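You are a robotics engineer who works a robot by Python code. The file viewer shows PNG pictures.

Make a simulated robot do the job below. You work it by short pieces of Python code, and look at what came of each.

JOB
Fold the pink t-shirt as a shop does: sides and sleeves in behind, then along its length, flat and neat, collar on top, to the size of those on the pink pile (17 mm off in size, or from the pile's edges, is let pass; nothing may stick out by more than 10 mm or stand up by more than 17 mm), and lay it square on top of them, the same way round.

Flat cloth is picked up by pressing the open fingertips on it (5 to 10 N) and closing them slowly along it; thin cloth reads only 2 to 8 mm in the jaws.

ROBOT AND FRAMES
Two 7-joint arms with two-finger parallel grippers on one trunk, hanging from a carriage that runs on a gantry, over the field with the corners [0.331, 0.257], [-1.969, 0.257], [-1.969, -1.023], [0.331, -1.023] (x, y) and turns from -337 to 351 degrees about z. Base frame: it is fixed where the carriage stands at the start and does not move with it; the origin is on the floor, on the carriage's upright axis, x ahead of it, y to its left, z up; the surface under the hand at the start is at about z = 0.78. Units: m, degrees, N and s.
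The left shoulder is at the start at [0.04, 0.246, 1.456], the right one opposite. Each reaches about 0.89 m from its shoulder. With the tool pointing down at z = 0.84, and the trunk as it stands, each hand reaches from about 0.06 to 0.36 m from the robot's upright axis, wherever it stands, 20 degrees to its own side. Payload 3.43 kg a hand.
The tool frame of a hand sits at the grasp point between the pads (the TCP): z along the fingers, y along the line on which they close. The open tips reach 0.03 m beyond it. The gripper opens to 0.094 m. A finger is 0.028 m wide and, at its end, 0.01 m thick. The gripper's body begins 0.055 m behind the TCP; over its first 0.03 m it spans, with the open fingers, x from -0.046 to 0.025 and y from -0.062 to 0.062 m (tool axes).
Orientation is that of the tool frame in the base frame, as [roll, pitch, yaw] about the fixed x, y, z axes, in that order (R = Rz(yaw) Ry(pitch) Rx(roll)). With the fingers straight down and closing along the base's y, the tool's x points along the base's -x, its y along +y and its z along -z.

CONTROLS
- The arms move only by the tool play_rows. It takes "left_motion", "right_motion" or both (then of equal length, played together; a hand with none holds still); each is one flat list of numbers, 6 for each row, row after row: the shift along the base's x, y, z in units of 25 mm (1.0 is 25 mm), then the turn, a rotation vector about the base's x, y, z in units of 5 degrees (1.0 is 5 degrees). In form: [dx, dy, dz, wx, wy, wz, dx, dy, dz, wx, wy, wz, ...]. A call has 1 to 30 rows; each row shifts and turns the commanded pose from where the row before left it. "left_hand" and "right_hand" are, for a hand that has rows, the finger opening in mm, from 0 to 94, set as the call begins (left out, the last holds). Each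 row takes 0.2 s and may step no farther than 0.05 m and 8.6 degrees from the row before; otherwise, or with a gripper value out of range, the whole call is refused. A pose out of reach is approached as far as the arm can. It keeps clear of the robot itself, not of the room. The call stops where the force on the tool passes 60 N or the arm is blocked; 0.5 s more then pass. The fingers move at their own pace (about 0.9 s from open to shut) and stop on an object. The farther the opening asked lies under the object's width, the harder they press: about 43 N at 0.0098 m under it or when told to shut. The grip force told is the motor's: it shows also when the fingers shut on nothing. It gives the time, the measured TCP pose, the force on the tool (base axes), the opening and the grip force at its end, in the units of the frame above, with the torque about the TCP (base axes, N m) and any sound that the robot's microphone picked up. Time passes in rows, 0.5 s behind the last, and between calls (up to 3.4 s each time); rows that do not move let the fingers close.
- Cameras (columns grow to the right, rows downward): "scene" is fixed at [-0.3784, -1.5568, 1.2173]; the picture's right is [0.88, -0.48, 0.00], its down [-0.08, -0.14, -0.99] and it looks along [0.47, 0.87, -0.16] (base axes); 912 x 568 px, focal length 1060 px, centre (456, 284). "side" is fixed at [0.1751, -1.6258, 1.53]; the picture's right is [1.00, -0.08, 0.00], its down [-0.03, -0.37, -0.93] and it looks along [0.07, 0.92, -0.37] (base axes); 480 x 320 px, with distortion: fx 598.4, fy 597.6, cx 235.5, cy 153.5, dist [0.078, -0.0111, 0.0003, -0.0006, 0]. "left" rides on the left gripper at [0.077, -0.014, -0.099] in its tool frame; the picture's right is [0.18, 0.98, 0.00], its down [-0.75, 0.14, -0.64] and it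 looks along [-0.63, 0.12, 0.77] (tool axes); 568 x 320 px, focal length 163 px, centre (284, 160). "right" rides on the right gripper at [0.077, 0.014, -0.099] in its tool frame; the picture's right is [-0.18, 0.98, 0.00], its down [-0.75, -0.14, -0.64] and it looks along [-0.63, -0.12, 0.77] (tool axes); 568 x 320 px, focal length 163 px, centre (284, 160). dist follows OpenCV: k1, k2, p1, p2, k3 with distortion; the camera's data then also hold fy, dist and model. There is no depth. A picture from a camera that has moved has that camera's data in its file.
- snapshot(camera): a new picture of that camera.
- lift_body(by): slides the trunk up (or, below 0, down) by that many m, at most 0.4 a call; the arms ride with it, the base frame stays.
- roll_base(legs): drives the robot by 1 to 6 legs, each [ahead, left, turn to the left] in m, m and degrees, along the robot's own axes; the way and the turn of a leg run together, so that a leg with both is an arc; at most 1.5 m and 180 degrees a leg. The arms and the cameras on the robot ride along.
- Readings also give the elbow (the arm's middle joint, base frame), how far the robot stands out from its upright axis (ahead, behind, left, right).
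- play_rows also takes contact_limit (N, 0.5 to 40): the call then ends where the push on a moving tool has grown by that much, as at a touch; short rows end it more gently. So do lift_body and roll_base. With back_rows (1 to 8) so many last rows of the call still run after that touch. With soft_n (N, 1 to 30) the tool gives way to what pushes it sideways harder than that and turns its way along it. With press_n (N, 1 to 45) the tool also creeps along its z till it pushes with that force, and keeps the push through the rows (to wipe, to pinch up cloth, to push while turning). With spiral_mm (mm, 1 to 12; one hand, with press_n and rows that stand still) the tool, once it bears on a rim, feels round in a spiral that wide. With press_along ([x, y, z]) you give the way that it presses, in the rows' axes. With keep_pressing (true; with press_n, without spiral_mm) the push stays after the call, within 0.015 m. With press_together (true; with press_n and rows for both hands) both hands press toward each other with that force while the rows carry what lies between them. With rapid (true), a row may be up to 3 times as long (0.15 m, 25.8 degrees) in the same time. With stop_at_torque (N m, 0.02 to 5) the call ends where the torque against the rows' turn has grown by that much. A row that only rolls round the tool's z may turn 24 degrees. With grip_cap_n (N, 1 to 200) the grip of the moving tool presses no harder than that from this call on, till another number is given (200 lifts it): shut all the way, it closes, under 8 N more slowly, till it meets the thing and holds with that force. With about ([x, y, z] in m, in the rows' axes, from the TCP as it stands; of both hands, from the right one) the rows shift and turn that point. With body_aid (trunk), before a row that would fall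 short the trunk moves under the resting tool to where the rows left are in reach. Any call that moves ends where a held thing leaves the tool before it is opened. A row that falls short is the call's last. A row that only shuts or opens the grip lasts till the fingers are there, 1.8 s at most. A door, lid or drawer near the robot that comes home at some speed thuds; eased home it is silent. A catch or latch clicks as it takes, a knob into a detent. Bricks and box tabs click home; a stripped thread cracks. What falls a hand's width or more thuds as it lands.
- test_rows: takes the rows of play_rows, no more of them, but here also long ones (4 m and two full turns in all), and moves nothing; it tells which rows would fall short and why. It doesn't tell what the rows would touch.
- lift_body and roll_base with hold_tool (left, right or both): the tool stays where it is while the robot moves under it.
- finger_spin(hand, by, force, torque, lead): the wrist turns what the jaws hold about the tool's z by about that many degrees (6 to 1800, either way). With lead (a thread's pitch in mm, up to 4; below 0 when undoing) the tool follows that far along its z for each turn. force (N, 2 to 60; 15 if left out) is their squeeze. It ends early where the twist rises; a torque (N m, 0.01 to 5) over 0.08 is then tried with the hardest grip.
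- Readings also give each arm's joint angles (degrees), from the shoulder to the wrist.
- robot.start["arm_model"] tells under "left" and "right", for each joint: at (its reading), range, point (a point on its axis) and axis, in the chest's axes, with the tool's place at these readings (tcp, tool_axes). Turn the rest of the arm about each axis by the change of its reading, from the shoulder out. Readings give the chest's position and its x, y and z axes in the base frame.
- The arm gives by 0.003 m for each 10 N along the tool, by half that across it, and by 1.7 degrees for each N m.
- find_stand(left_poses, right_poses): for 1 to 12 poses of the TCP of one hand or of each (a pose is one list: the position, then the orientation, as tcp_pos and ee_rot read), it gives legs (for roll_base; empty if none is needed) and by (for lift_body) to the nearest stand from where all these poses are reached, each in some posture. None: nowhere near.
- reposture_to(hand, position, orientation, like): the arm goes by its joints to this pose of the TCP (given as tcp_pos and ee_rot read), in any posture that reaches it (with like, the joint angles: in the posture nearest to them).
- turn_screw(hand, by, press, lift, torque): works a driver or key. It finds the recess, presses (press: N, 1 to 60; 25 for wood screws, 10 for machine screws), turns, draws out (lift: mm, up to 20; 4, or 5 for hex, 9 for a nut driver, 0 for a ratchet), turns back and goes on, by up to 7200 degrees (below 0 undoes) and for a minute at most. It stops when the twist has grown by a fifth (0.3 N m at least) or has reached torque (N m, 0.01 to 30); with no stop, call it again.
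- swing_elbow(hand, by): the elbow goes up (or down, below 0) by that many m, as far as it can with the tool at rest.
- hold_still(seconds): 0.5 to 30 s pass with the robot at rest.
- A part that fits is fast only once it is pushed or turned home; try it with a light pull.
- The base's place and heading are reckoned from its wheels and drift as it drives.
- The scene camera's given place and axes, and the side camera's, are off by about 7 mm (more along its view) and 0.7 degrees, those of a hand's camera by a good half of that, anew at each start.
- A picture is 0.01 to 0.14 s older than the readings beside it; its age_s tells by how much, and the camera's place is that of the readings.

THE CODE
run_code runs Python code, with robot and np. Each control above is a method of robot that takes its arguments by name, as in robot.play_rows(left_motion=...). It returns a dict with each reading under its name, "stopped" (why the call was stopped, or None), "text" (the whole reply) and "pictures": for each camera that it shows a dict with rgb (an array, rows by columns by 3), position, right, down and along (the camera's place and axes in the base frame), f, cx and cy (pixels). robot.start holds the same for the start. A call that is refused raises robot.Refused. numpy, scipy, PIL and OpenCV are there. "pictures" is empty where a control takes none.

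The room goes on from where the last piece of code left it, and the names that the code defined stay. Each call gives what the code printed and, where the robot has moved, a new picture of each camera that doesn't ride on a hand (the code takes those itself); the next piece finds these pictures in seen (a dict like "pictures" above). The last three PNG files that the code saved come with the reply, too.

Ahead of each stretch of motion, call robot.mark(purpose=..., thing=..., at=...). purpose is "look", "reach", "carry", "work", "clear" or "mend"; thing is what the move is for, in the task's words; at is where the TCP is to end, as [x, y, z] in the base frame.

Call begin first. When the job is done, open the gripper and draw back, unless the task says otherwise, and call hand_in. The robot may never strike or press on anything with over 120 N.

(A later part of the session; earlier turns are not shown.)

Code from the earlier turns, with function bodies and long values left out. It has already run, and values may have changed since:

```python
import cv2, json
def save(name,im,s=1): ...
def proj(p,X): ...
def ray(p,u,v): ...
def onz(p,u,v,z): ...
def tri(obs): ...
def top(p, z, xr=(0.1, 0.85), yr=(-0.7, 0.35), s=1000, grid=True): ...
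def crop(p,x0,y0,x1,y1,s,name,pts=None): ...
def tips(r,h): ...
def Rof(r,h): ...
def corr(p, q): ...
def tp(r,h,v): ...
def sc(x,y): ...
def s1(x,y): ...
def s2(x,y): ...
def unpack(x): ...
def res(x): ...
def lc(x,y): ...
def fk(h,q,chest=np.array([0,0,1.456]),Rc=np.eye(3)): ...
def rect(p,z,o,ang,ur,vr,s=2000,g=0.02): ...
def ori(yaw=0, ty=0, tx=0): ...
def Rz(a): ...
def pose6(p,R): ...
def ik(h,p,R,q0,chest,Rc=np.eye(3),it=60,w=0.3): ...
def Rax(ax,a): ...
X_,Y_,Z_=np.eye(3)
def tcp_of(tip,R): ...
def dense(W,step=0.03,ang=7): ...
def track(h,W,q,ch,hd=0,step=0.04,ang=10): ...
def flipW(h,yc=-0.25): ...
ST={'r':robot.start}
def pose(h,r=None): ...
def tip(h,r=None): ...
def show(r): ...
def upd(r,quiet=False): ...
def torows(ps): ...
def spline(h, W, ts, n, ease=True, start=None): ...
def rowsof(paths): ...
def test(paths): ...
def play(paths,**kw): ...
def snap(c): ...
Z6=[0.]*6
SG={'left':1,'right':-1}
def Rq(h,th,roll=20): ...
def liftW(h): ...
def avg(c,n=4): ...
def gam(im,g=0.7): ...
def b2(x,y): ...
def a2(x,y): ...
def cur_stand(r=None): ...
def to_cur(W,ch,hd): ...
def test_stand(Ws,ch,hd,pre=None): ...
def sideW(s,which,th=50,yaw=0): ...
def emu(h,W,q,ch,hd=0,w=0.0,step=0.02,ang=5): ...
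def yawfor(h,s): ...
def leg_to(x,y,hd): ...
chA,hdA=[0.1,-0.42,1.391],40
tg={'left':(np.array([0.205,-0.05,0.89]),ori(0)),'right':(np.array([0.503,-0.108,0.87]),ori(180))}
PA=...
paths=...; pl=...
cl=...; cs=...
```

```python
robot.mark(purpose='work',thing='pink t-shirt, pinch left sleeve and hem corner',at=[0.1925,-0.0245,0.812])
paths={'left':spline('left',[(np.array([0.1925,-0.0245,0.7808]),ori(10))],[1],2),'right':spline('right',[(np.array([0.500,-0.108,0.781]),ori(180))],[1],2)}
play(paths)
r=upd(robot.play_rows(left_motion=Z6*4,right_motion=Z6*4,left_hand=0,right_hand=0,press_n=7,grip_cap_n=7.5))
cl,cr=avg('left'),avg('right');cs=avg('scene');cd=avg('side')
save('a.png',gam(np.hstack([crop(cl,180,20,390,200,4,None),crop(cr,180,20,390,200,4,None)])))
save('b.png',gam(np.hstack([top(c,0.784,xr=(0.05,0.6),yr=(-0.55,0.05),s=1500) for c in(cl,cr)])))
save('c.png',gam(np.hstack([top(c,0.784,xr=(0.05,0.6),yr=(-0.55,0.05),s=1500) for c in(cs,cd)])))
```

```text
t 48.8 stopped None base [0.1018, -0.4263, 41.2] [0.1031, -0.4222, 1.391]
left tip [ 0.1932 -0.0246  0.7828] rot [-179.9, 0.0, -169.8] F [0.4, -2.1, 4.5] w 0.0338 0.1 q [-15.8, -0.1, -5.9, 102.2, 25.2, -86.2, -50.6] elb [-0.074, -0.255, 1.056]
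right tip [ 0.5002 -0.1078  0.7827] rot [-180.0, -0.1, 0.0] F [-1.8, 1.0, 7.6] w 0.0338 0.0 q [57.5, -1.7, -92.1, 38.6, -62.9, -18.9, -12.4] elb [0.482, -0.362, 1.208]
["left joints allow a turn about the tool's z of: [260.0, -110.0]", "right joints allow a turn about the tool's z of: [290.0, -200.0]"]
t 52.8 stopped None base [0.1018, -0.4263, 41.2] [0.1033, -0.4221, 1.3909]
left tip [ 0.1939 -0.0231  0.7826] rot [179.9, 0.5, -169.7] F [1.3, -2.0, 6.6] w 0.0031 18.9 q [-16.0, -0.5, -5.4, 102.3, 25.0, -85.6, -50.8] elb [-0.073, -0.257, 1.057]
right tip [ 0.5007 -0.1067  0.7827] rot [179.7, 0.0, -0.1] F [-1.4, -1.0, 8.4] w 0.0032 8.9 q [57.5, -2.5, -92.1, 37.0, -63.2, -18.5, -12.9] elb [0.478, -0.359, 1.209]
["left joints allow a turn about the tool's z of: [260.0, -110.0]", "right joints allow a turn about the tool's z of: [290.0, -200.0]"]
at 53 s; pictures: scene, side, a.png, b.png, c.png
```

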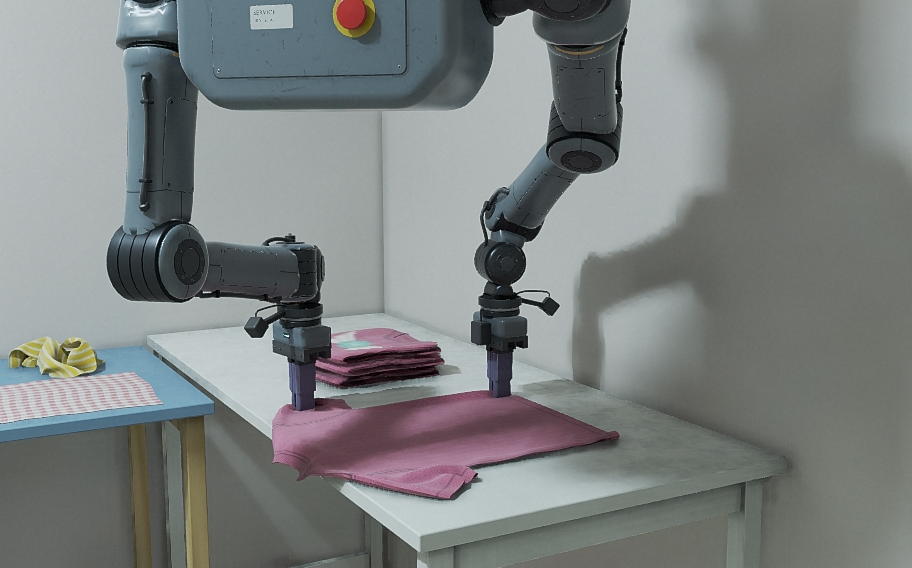

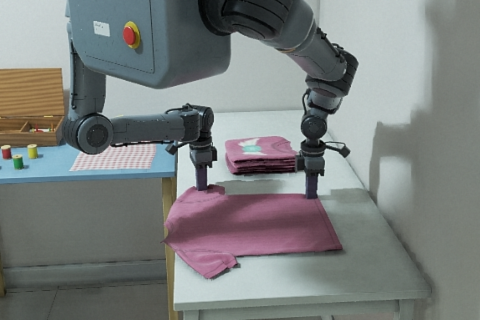

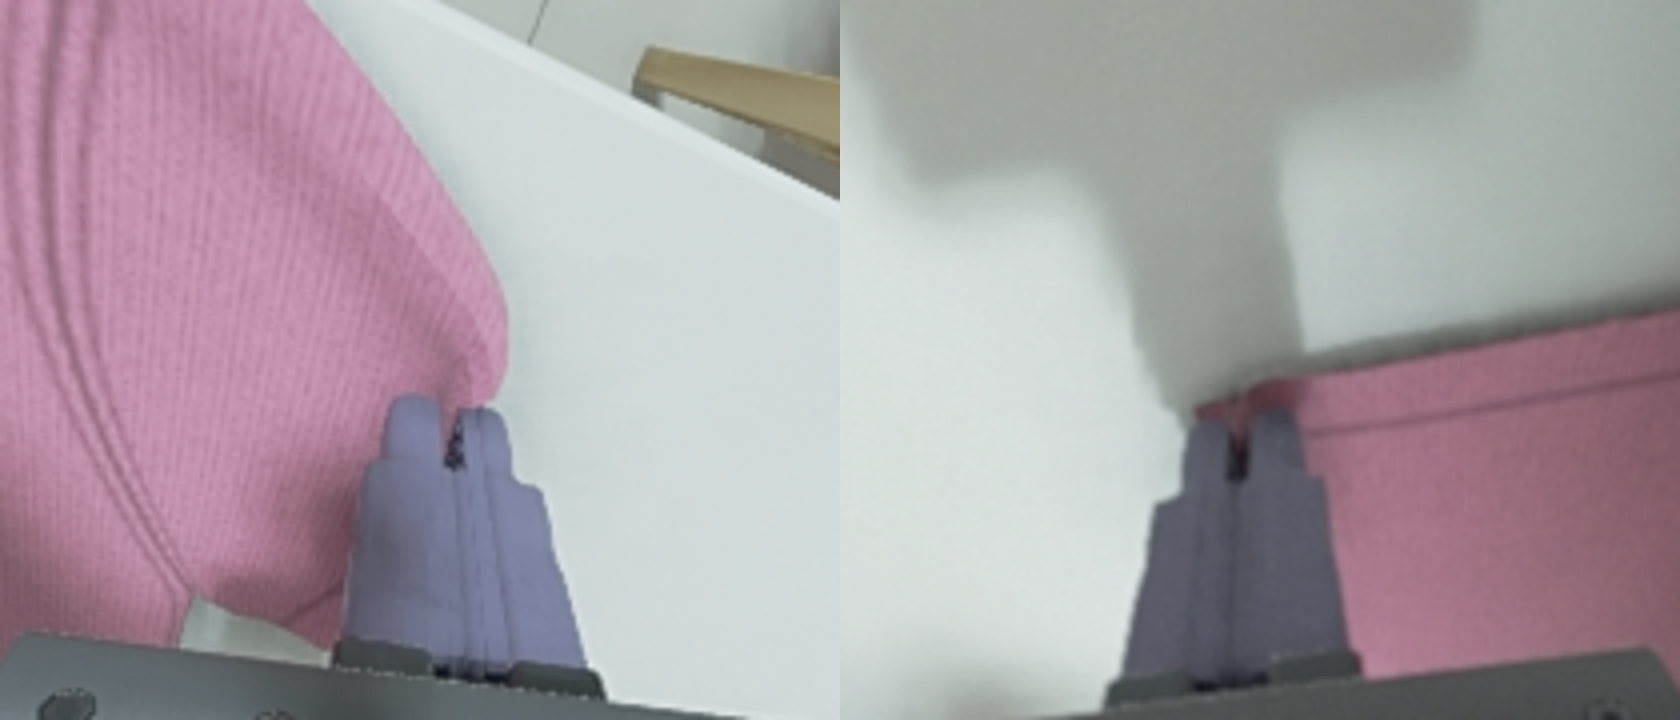

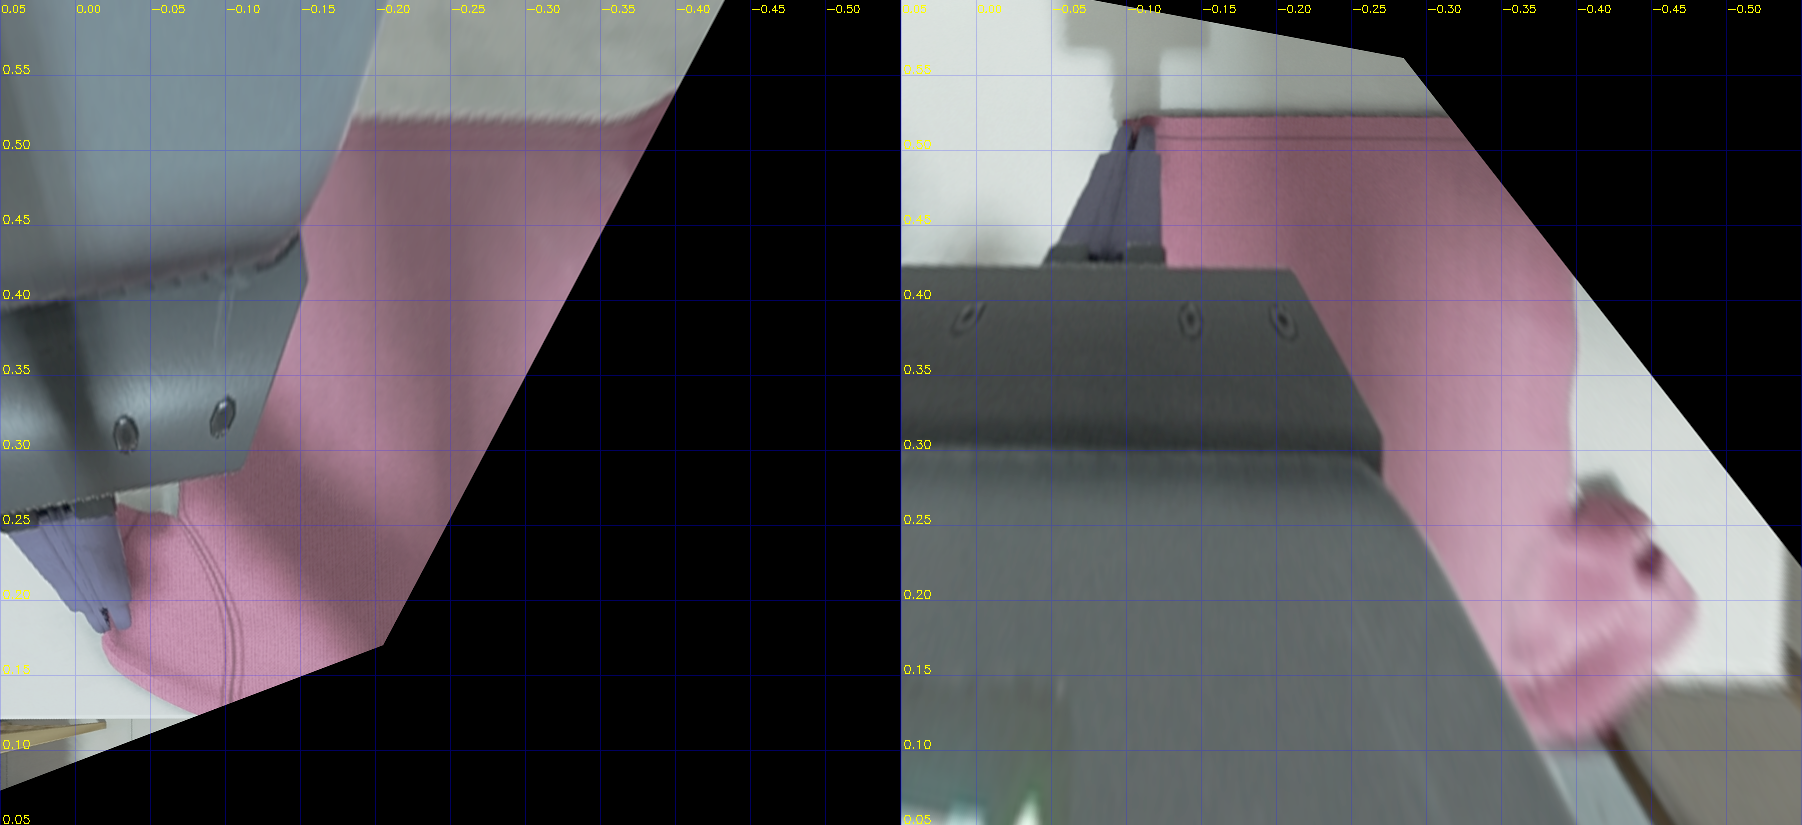

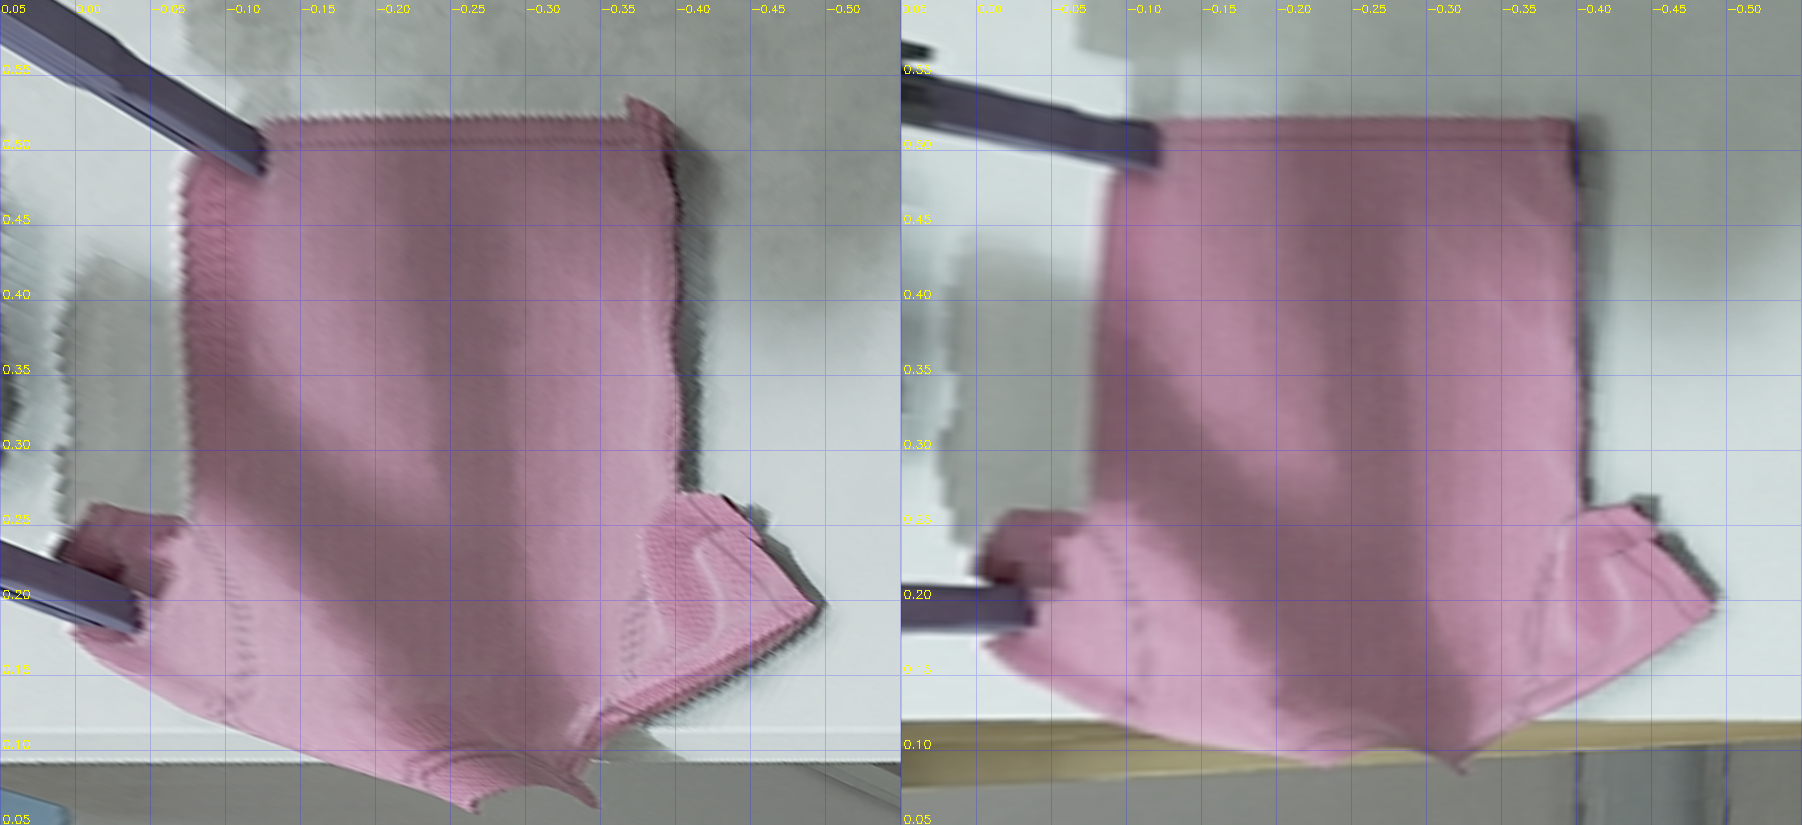

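```python
def foldpath(h,yend,H,th,yaw0,yaw1,s,zend=0.803,n=14,ty=0,xend=None,p=1.0):
    t0=tip(h); ps=[pose(h)]; xend=t0[0] if xend is None else xend
    for k in range(1,n+1):
        u=k/n; f=0.6*u+0.4*(3*u*u-2*u**3); a=np.pi*f
        g=0.6*(1-np.cos(a))/2+0.4*f
        R=Rax(X_,s*th*f**p)@Rax(Y_,ty*f)@ori(yaw0+(yaw1-yaw0)*f)
        P=np.array([t0[0]+(xend-t0[0])*g,t0[1]+(yend-t0[1])*g,t0[2]+(H-(zend-t0[2])/2)*np.sin(a)+(zend-t0[2])*g])
        ps.append((tcp_of(P,R),R))
    return ps
def retreat(ps,d=0.045,up=0.01,n=4):
    p,R=ps[-1]; return [(p-R[:,2]*d*k/n+np.array([0,0,up*(k/n)**2]),R) for k in range(1,n+1)]
YC=-0.237
pr=foldpath('right',YC+0.052,0.042,55,180,180,1)
for th,y1,ty in((50,-10,0),(45,-10,10),(40,-10,0),(40,-25,0),(40,-10,15),(35,-10,0),(30,-10,0)):
    pl=foldpath('left',YC-0.032,0.105,th,10,y1,1,ty=ty,p=1.5)
    print(th,y1,ty); test({'left':pl+retreat(pl),'right':pr+retreat(pr)})
r=emu('right',pr+retreat(pr),ST['r']['right_joint angles'],*cur_stand(),w=0.05); print(np.array([a[3][3] for a in r]).max(0),r[-1][0])
r=emu('right',pr+retreat(pr),ST['r']['right_joint angles'],*cur_stand(),w=0.0); print(np.array([a[3][3] for a in r]).max(0),r[-1][0])
```

```text
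50 -10 0
left hand would fall short: row 11, 12, 13, 14, 15, 16, 17, 18 (row 11: joint 6 at its end (1 is at the shoulder); short by 0.02 m and 4.0 degrees; the last pose is in reach with the trunk moved by 0.1 m; with body_aid the robot looks for a place from which the rows are in reach)
45 -10 10
left hand would fall short: row 10, 11, 12, 13, 14, 15, 16, 17, 18 (row 10: joint 6 at its end (1 is at the shoulder); short by 0.016 m and 3.0 degrees; the last pose is in reach with the trunk moved by 0.1 m; with body_aid the robot looks for a place from which the rows are in reach)
40 -10 0
left hand would fall short: row 15, 16, 17, 18 (row 15: joint 6 at its end (1 is at the shoulder); short by 0.003 m and 0.0 degrees; the last pose is in reach with the trunk moved by 0.05 m; with body_aid the robot looks for a place from which the rows are in reach)
40 -25 0
left hand would fall short: row 15, 16, 17, 18 (row 15: joint 6 at its end (1 is at the shoulder); short by 0.003 m and 0.0 degrees; the last pose is in reach with the trunk moved by 0.05 m; with body_aid the robot looks for a place from which the rows are in reach)
40 -10 15
left hand would fall short: row 9, 10, 11, 13, 16, 17, 18 (row 9: joint 5, 7 at its end (1 is at the shoulder); short by 0.016 m and 2.0 degrees; the last pose is in reach with the trunk moved by 0.1 m; with body_aid the robot looks for a place from which the rows are in reach)
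35 -10 0
left hand would fall short: row 17, 18 (row 17: joint 6 at its end (1 is at the shoulder); short by 0.007 m and 0.0 degrees; the last pose is in reach with the trunk moved by 0.05 m; with body_aid the robot looks for a place from which the rows are in reach)
30 -10 0
every row is in reach
[ 0.5725 -0.3587  1.2089] [ 31.8552  51.0618 -91.1404  98.2138  10.2584  -8.4859 -41.7533]
[ 0.5755 -0.3585  1.2092] [ 36.1526  50.8702 -97.2268  98.12    13.0177  -8.8509 -39.4587]
at 53 s; pictures: scene, side
```

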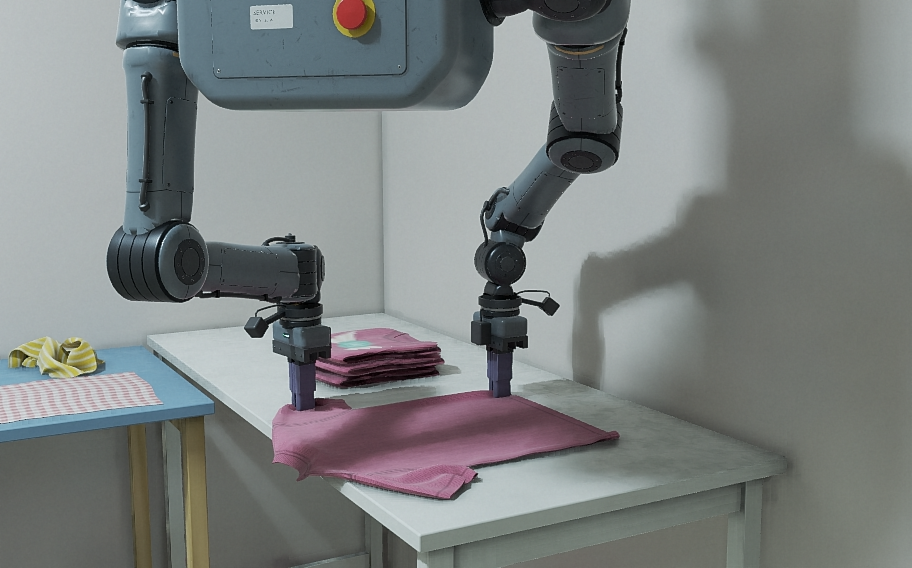

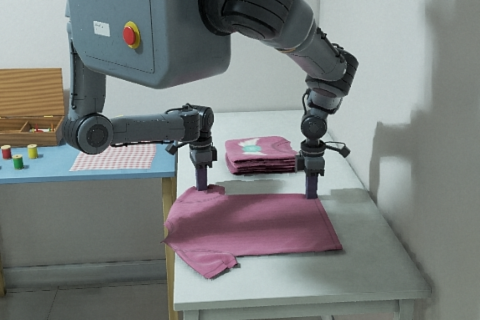

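```python
ok=None
for th,y1,ty in((48,-10,-12),(45,-10,-15),(45,-10,-22),(40,-10,-12),(36,-10,-10),(30,-10,0)):
    pl=foldpath('left',YC-0.032,0.105,th,10,y1,1,ty=ty,p=1.5)
    print(th,y1,ty)
    if test({'left':pl+retreat(pl),'right':pr+retreat(pr)}): ok=1;break
if ok:
    robot.mark(purpose='work',thing='pink t-shirt, fold left side and sleeve in',at=[float(v) for v in pl[-1][0]])
    play({'left':pl,'right':pr},left_hand=0,right_hand=0,grip_cap_n=20)
    cl,cr=avg('left'),avg('right');cs=avg('scene');cd=avg('side')
    save('a.png',gam(np.hstack([cl['rgb'],cr['rgb']])),1.6)
    save('b.png',gam(crop(cs,250,350,650,520,4,None)))
    save('c.png',gam(np.hstack([top(c,0.790,xr=(0.05,0.6),yr=(-0.55,0.05),s=1500) for c in(cs,cd)])))
```

```text
48 -10 -12
left hand would fall short: row 14, 15, 16, 17, 18 (row 14: joint 6 at its end (1 is at the shoulder); short by 0.016 m and 4.0 degrees; the last pose is in reach with the trunk moved by 0.1 m; with body_aid the robot looks for a place from which the rows are in reach)
45 -10 -15
left hand would fall short: row 16, 17, 18 (row 16: joint 6 at its end (1 is at the shoulder); short by 0.012 m and 0.0 degrees; another posture of the arm reaches the last pose; with body_aid the robot looks for a place from which the rows are in reach)
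45 -10 -22
left hand would fall short: row 17, 18 (row 17: joint 6 at its end (1 is at the shoulder); short by 0.016 m and 0.0 degrees; another posture of the arm reaches the last pose; with body_aid the robot looks for a place from which the rows are in reach)
40 -10 -12
left hand would fall short: row 17, 18 (row 17: joint 6 at its end (1 is at the shoulder); short by 0.006 m and 0.0 degrees; the last pose is in reach with the trunk moved by 0.05 m; with body_aid the robot looks for a place from which the rows are in reach)
36 -10 -10
left hand would fall short: row 18 (row 18: joint 6 at its end (1 is at the shoulder); short by 0.005 m and 0.0 degrees; the last pose is in reach with the trunk moved by 0.05 m; with body_aid the robot looks for a place from which the rows are in reach)
30 -10 0
every row is in reach
t 56.0 stopped None base [0.1018, -0.4263, 41.2] [0.103, -0.4225, 1.3908]
left tip [ 0.1931 -0.2707  0.7997] rot [150.4, -5.2, 171.5] F [0.2, -0.1, 1.3] w 0.0027 18.5 q [19.7, 17.7, -102.2, 102.0, 0.4, -106.8, 46.8] elb [0.001, -0.086, 1.076]
right tip [ 0.4998 -0.1864  0.8009] rot [-124.8, 0.1, 0.3] F [0.5, -1.5, 3.3] w 0.0027 19.7 q [34.6, 42.2, -95.5, 86.7, 12.3, -5.9, -39.0] elb [0.545, -0.634, 1.165]
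["left joints allow a turn about the tool's z of: [30.0, -160.0]", "right joints allow a turn about the tool's z of: [280.0, -160.0]"]
at 57 s; pictures: scene, side, a.png, b.png, c.png
```

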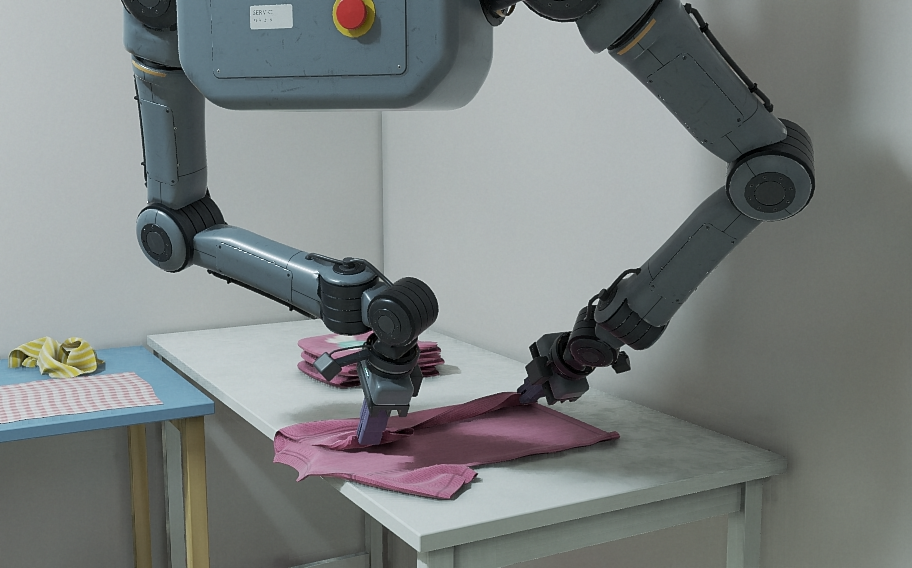

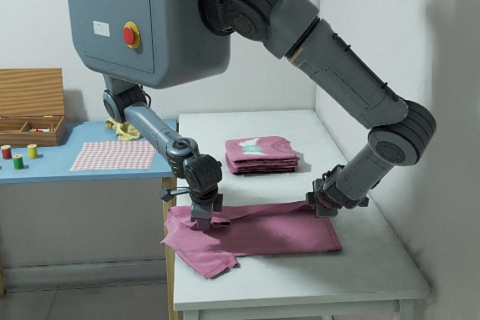

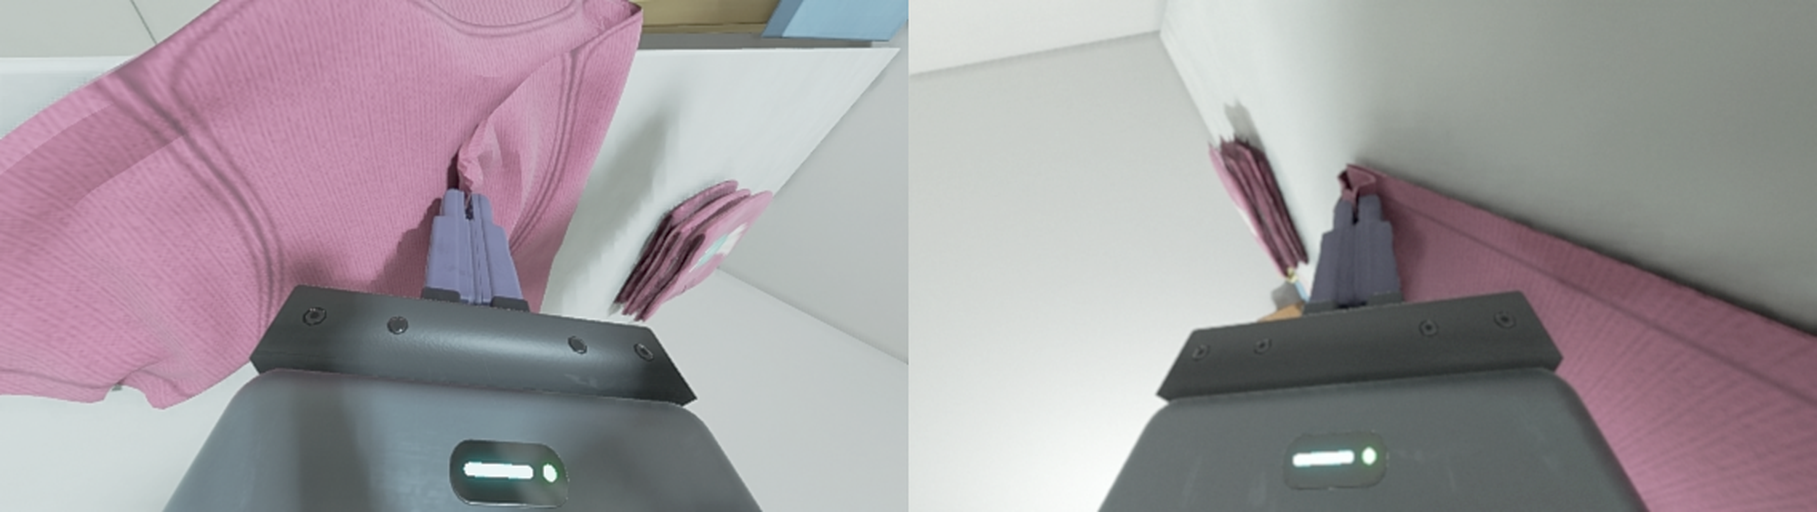

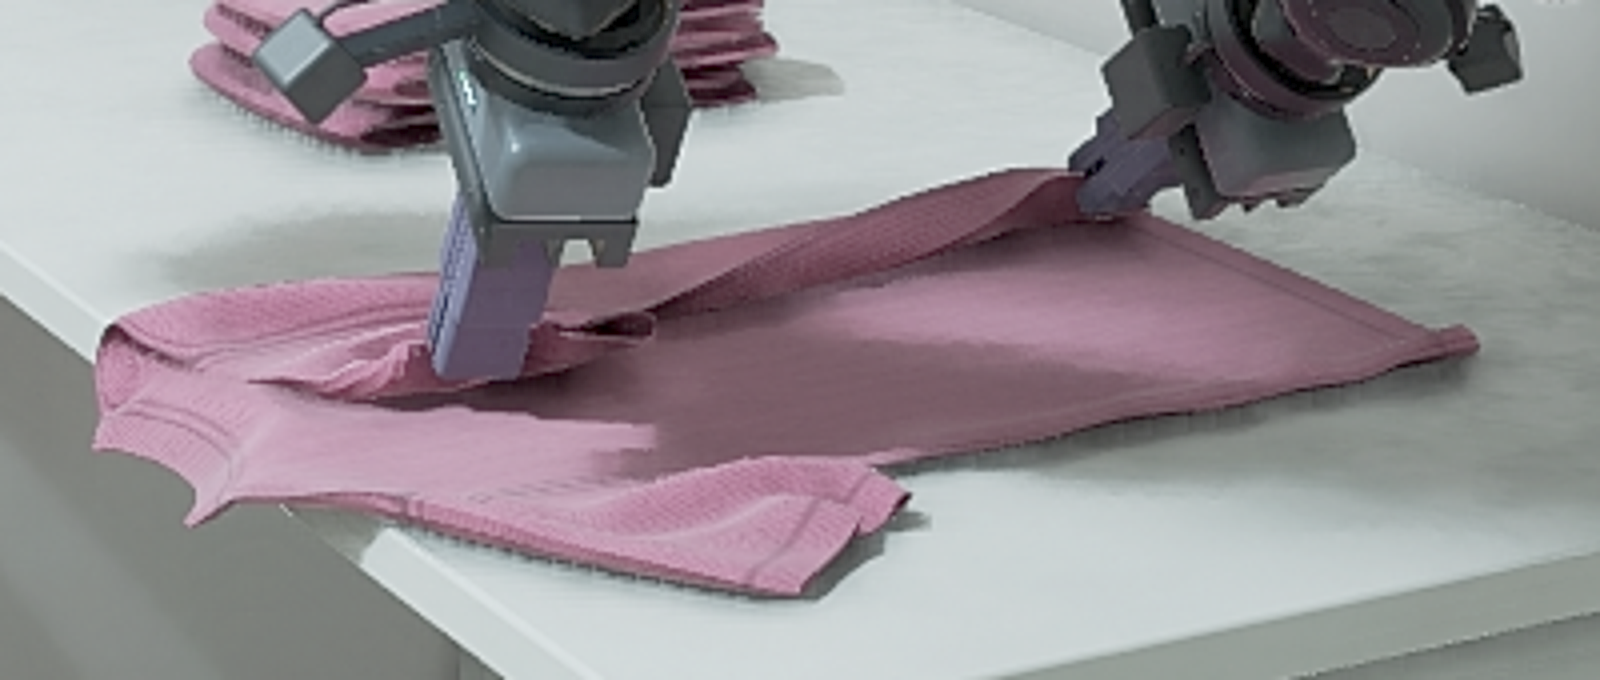

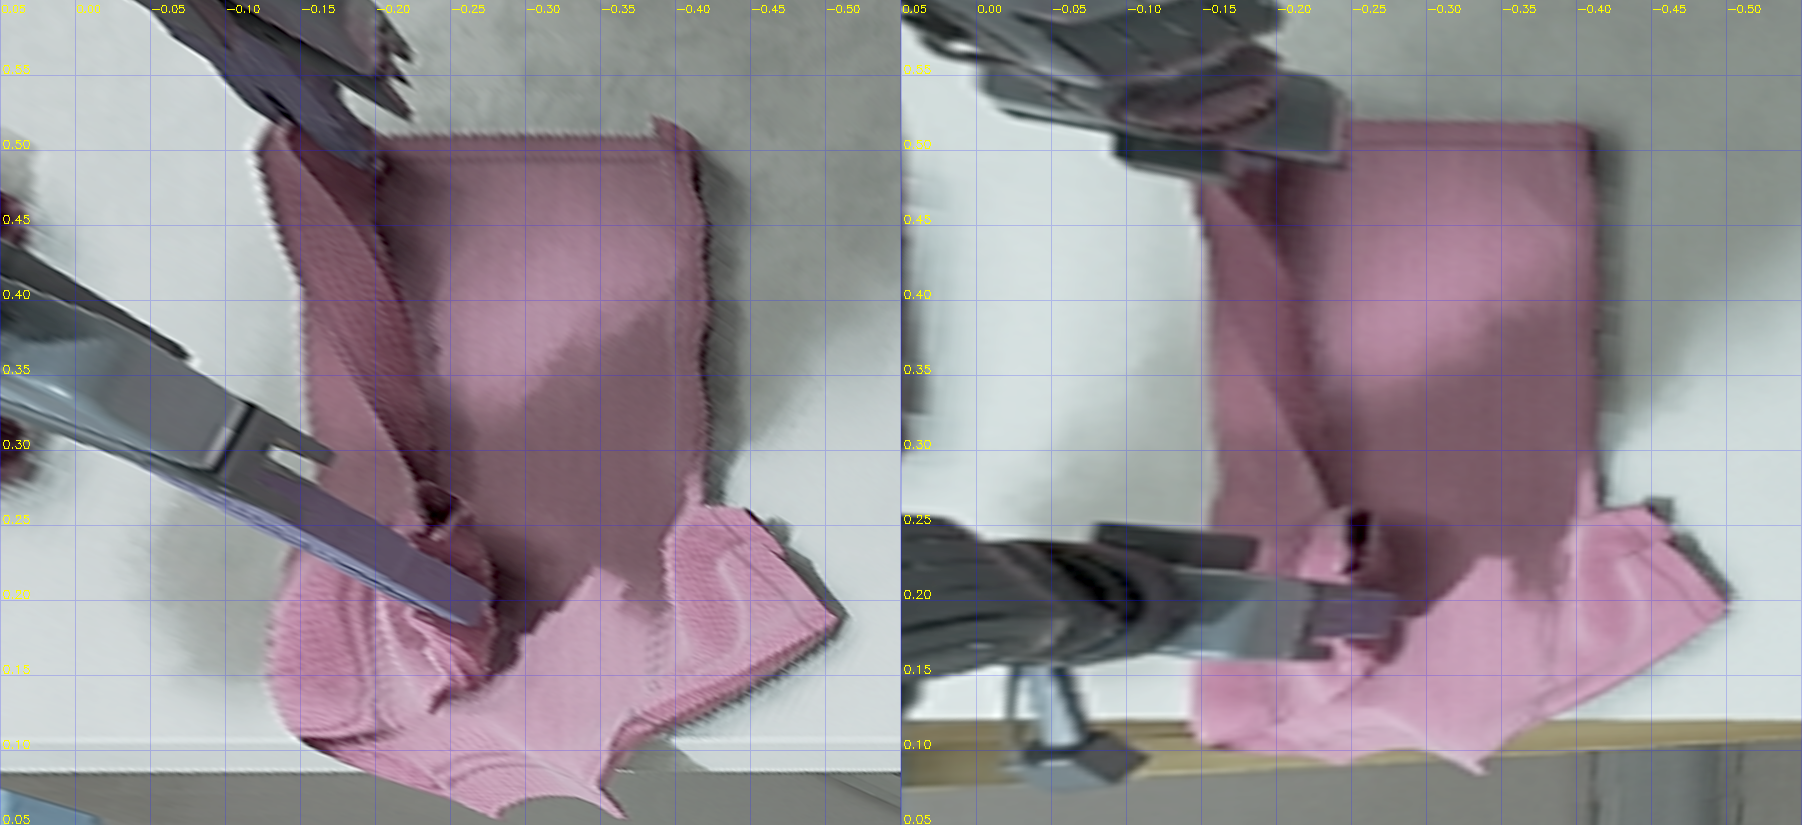

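```python
def onx(p,u,v,x):
    d=ray(p,u,v); return p['position']+d*(x-p['position'][0])/d[0]
def section(p,x,yr,zr,s=6000):
    Yy,Zz=np.meshgrid(np.arange(yr[1],yr[0],-1/s),np.arange(zr[1],zr[0],-1/s)); W=np.stack([np.full_like(Yy,x),Yy,Zz],-1)
    uv,zz=proj(p,W); uv[zz<=0.01]=-10
    im=cv2.remap(np.ascontiguousarray(p['rgb']),(uv[...,0]-0.5).astype(np.float32),(uv[...,1]-0.5).astype(np.float32),cv2.INTER_CUBIC)
    for y in np.arange(np.ceil(yr[0]*100)/100,yr[1],0.01):
        c=int((yr[1]-y)*s); cv2.line(im,(c,0),(c,12),(0,0,255),1); cv2.putText(im,'%d'%round(y*1000),(c-15,24),0,0.35,(255,255,0),1)
    for z in np.arange(np.ceil(zr[0]*100)/100,zr[1],0.01):
        r=int((zr[1]-z)*s); cv2.line(im,(0,r),(12,r),(0,0,255),1); cv2.putText(im,'%d'%round(z*1000),(14,r+4),0,0.35,(255,255,0),1)
    return im
save('a.png',gam(section(cr,0.521,(-0.26,-0.11),(0.76,0.84),8000)))
save('b.png',gam(np.hstack([top(cl,z,xr=(0.05,0.4),yr=(-0.33,-0.08),s=3000) for z in(0.79,0.80)])))
```

```text
at 57 s; pictures: a.png, b.png
```

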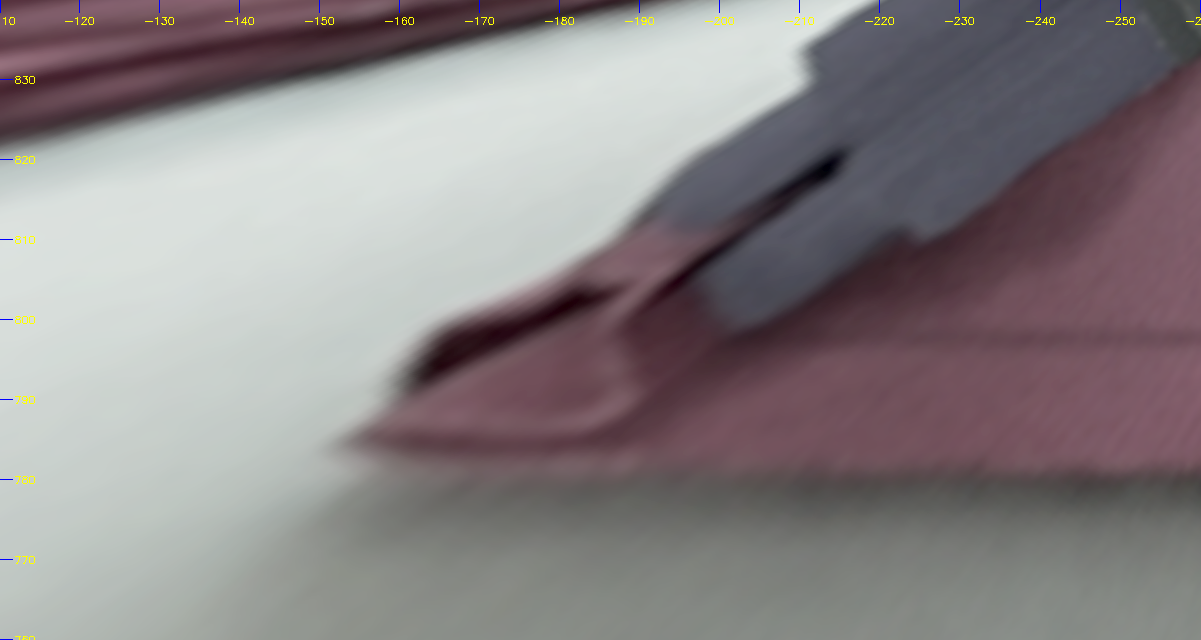

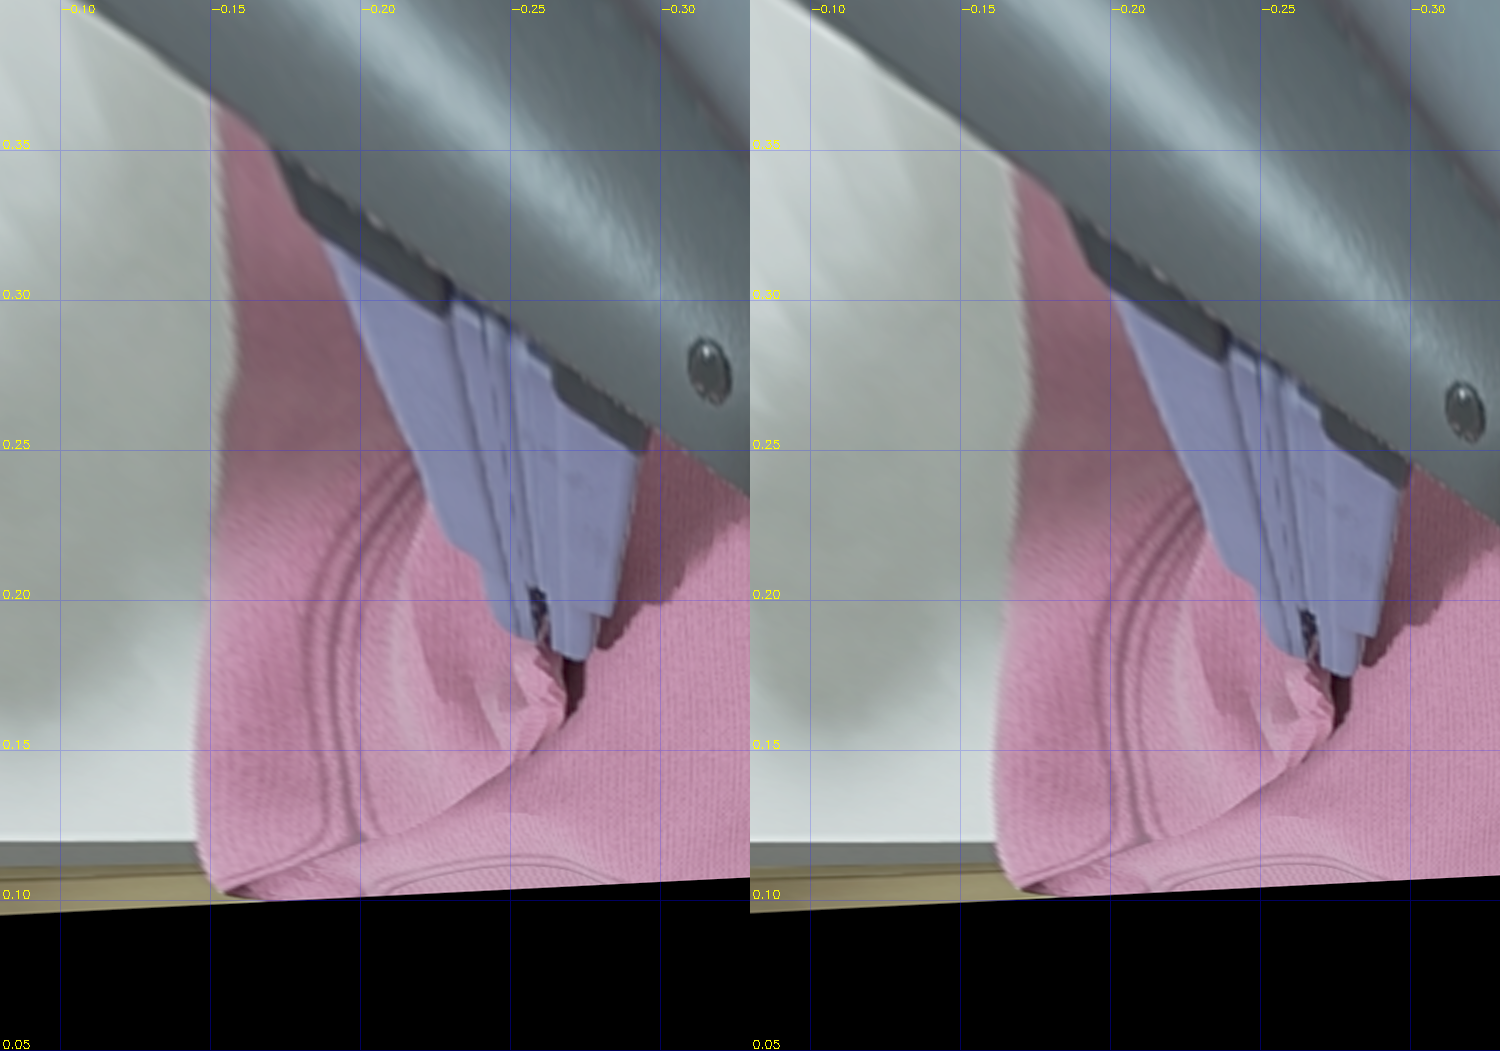

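```python
tl,tr=tip('left'),tip('right')
pl=[pose('left')]*3+spline('left',[(tl+[0.003,-0.03,-0.003],Rax(X_,20)@ori(-10)),(tl+[0.006,-0.058,0.0],Rax(X_,12)@ori(-10)),(tl+[0.008,-0.068,0.04],Rax(X_,4)@ori(-10))],[.35,.7,1],9)
pr=[pose('right')]*3+spline('right',[(tr+[0,-0.03,0.002],Rax(X_,48)@ori(180)),(tr+[0,-0.055,0.008],Rax(X_,38)@ori(180)),(tr+[0,-0.07,0.045],Rax(X_,25)@ori(180))],[.35,.7,1],9)
if test({'left':pl,'right':pr}):
    robot.mark(purpose='clear',thing='pink t-shirt',at=[float(v) for v in pl[-1][0]])
    play({'left':pl,'right':pr},left_hand=20,right_hand=20,grip_cap_n=200)
    cl,cr=avg('left'),avg('right');cs=avg('scene');cd=avg('side')
    save('a.png',gam(np.hstack([cl['rgb'],cr['rgb']])),1.6)
    save('b.png',gam(crop(cs,250,350,650,520,4,None)))
    save('c.png',gam(np.hstack([top(c,0.790,xr=(0.05,0.6),yr=(-0.55,0.05),s=1500) for c in(cs,cd)])))
```

```text
every row is in reach
t 60.2 stopped None base [0.1018, -0.4263, 41.2] [0.1028, -0.4225, 1.3909]
left tip [ 0.2007 -0.3382  0.8395] rot [176.0, -0.9, 169.9] F [-0.1, -0.3, -0.6] w 0.0197 0.1 q [-1.5, 21.1, -76.6, 115.1, 1.3, -96.7, 24.6] elb [-0.092, -0.142, 1.064]
right tip [ 0.5    -0.2571  0.8456] rot [-155.0, 0.0, 0.0] F [0.2, -0.1, 0.4] w 0.0197 0.0 q [49.3, 49.3, -93.3, 106.5, -32.2, -30.8, -15.5] elb [0.59, -0.637, 1.23]
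["left joints allow a turn about the tool's z of: [240.0, -190.0]", "right joints allow a turn about the tool's z of: [270.0, -180.0]"]
at 60 s; pictures: scene, side, a.png, b.png, c.png
```

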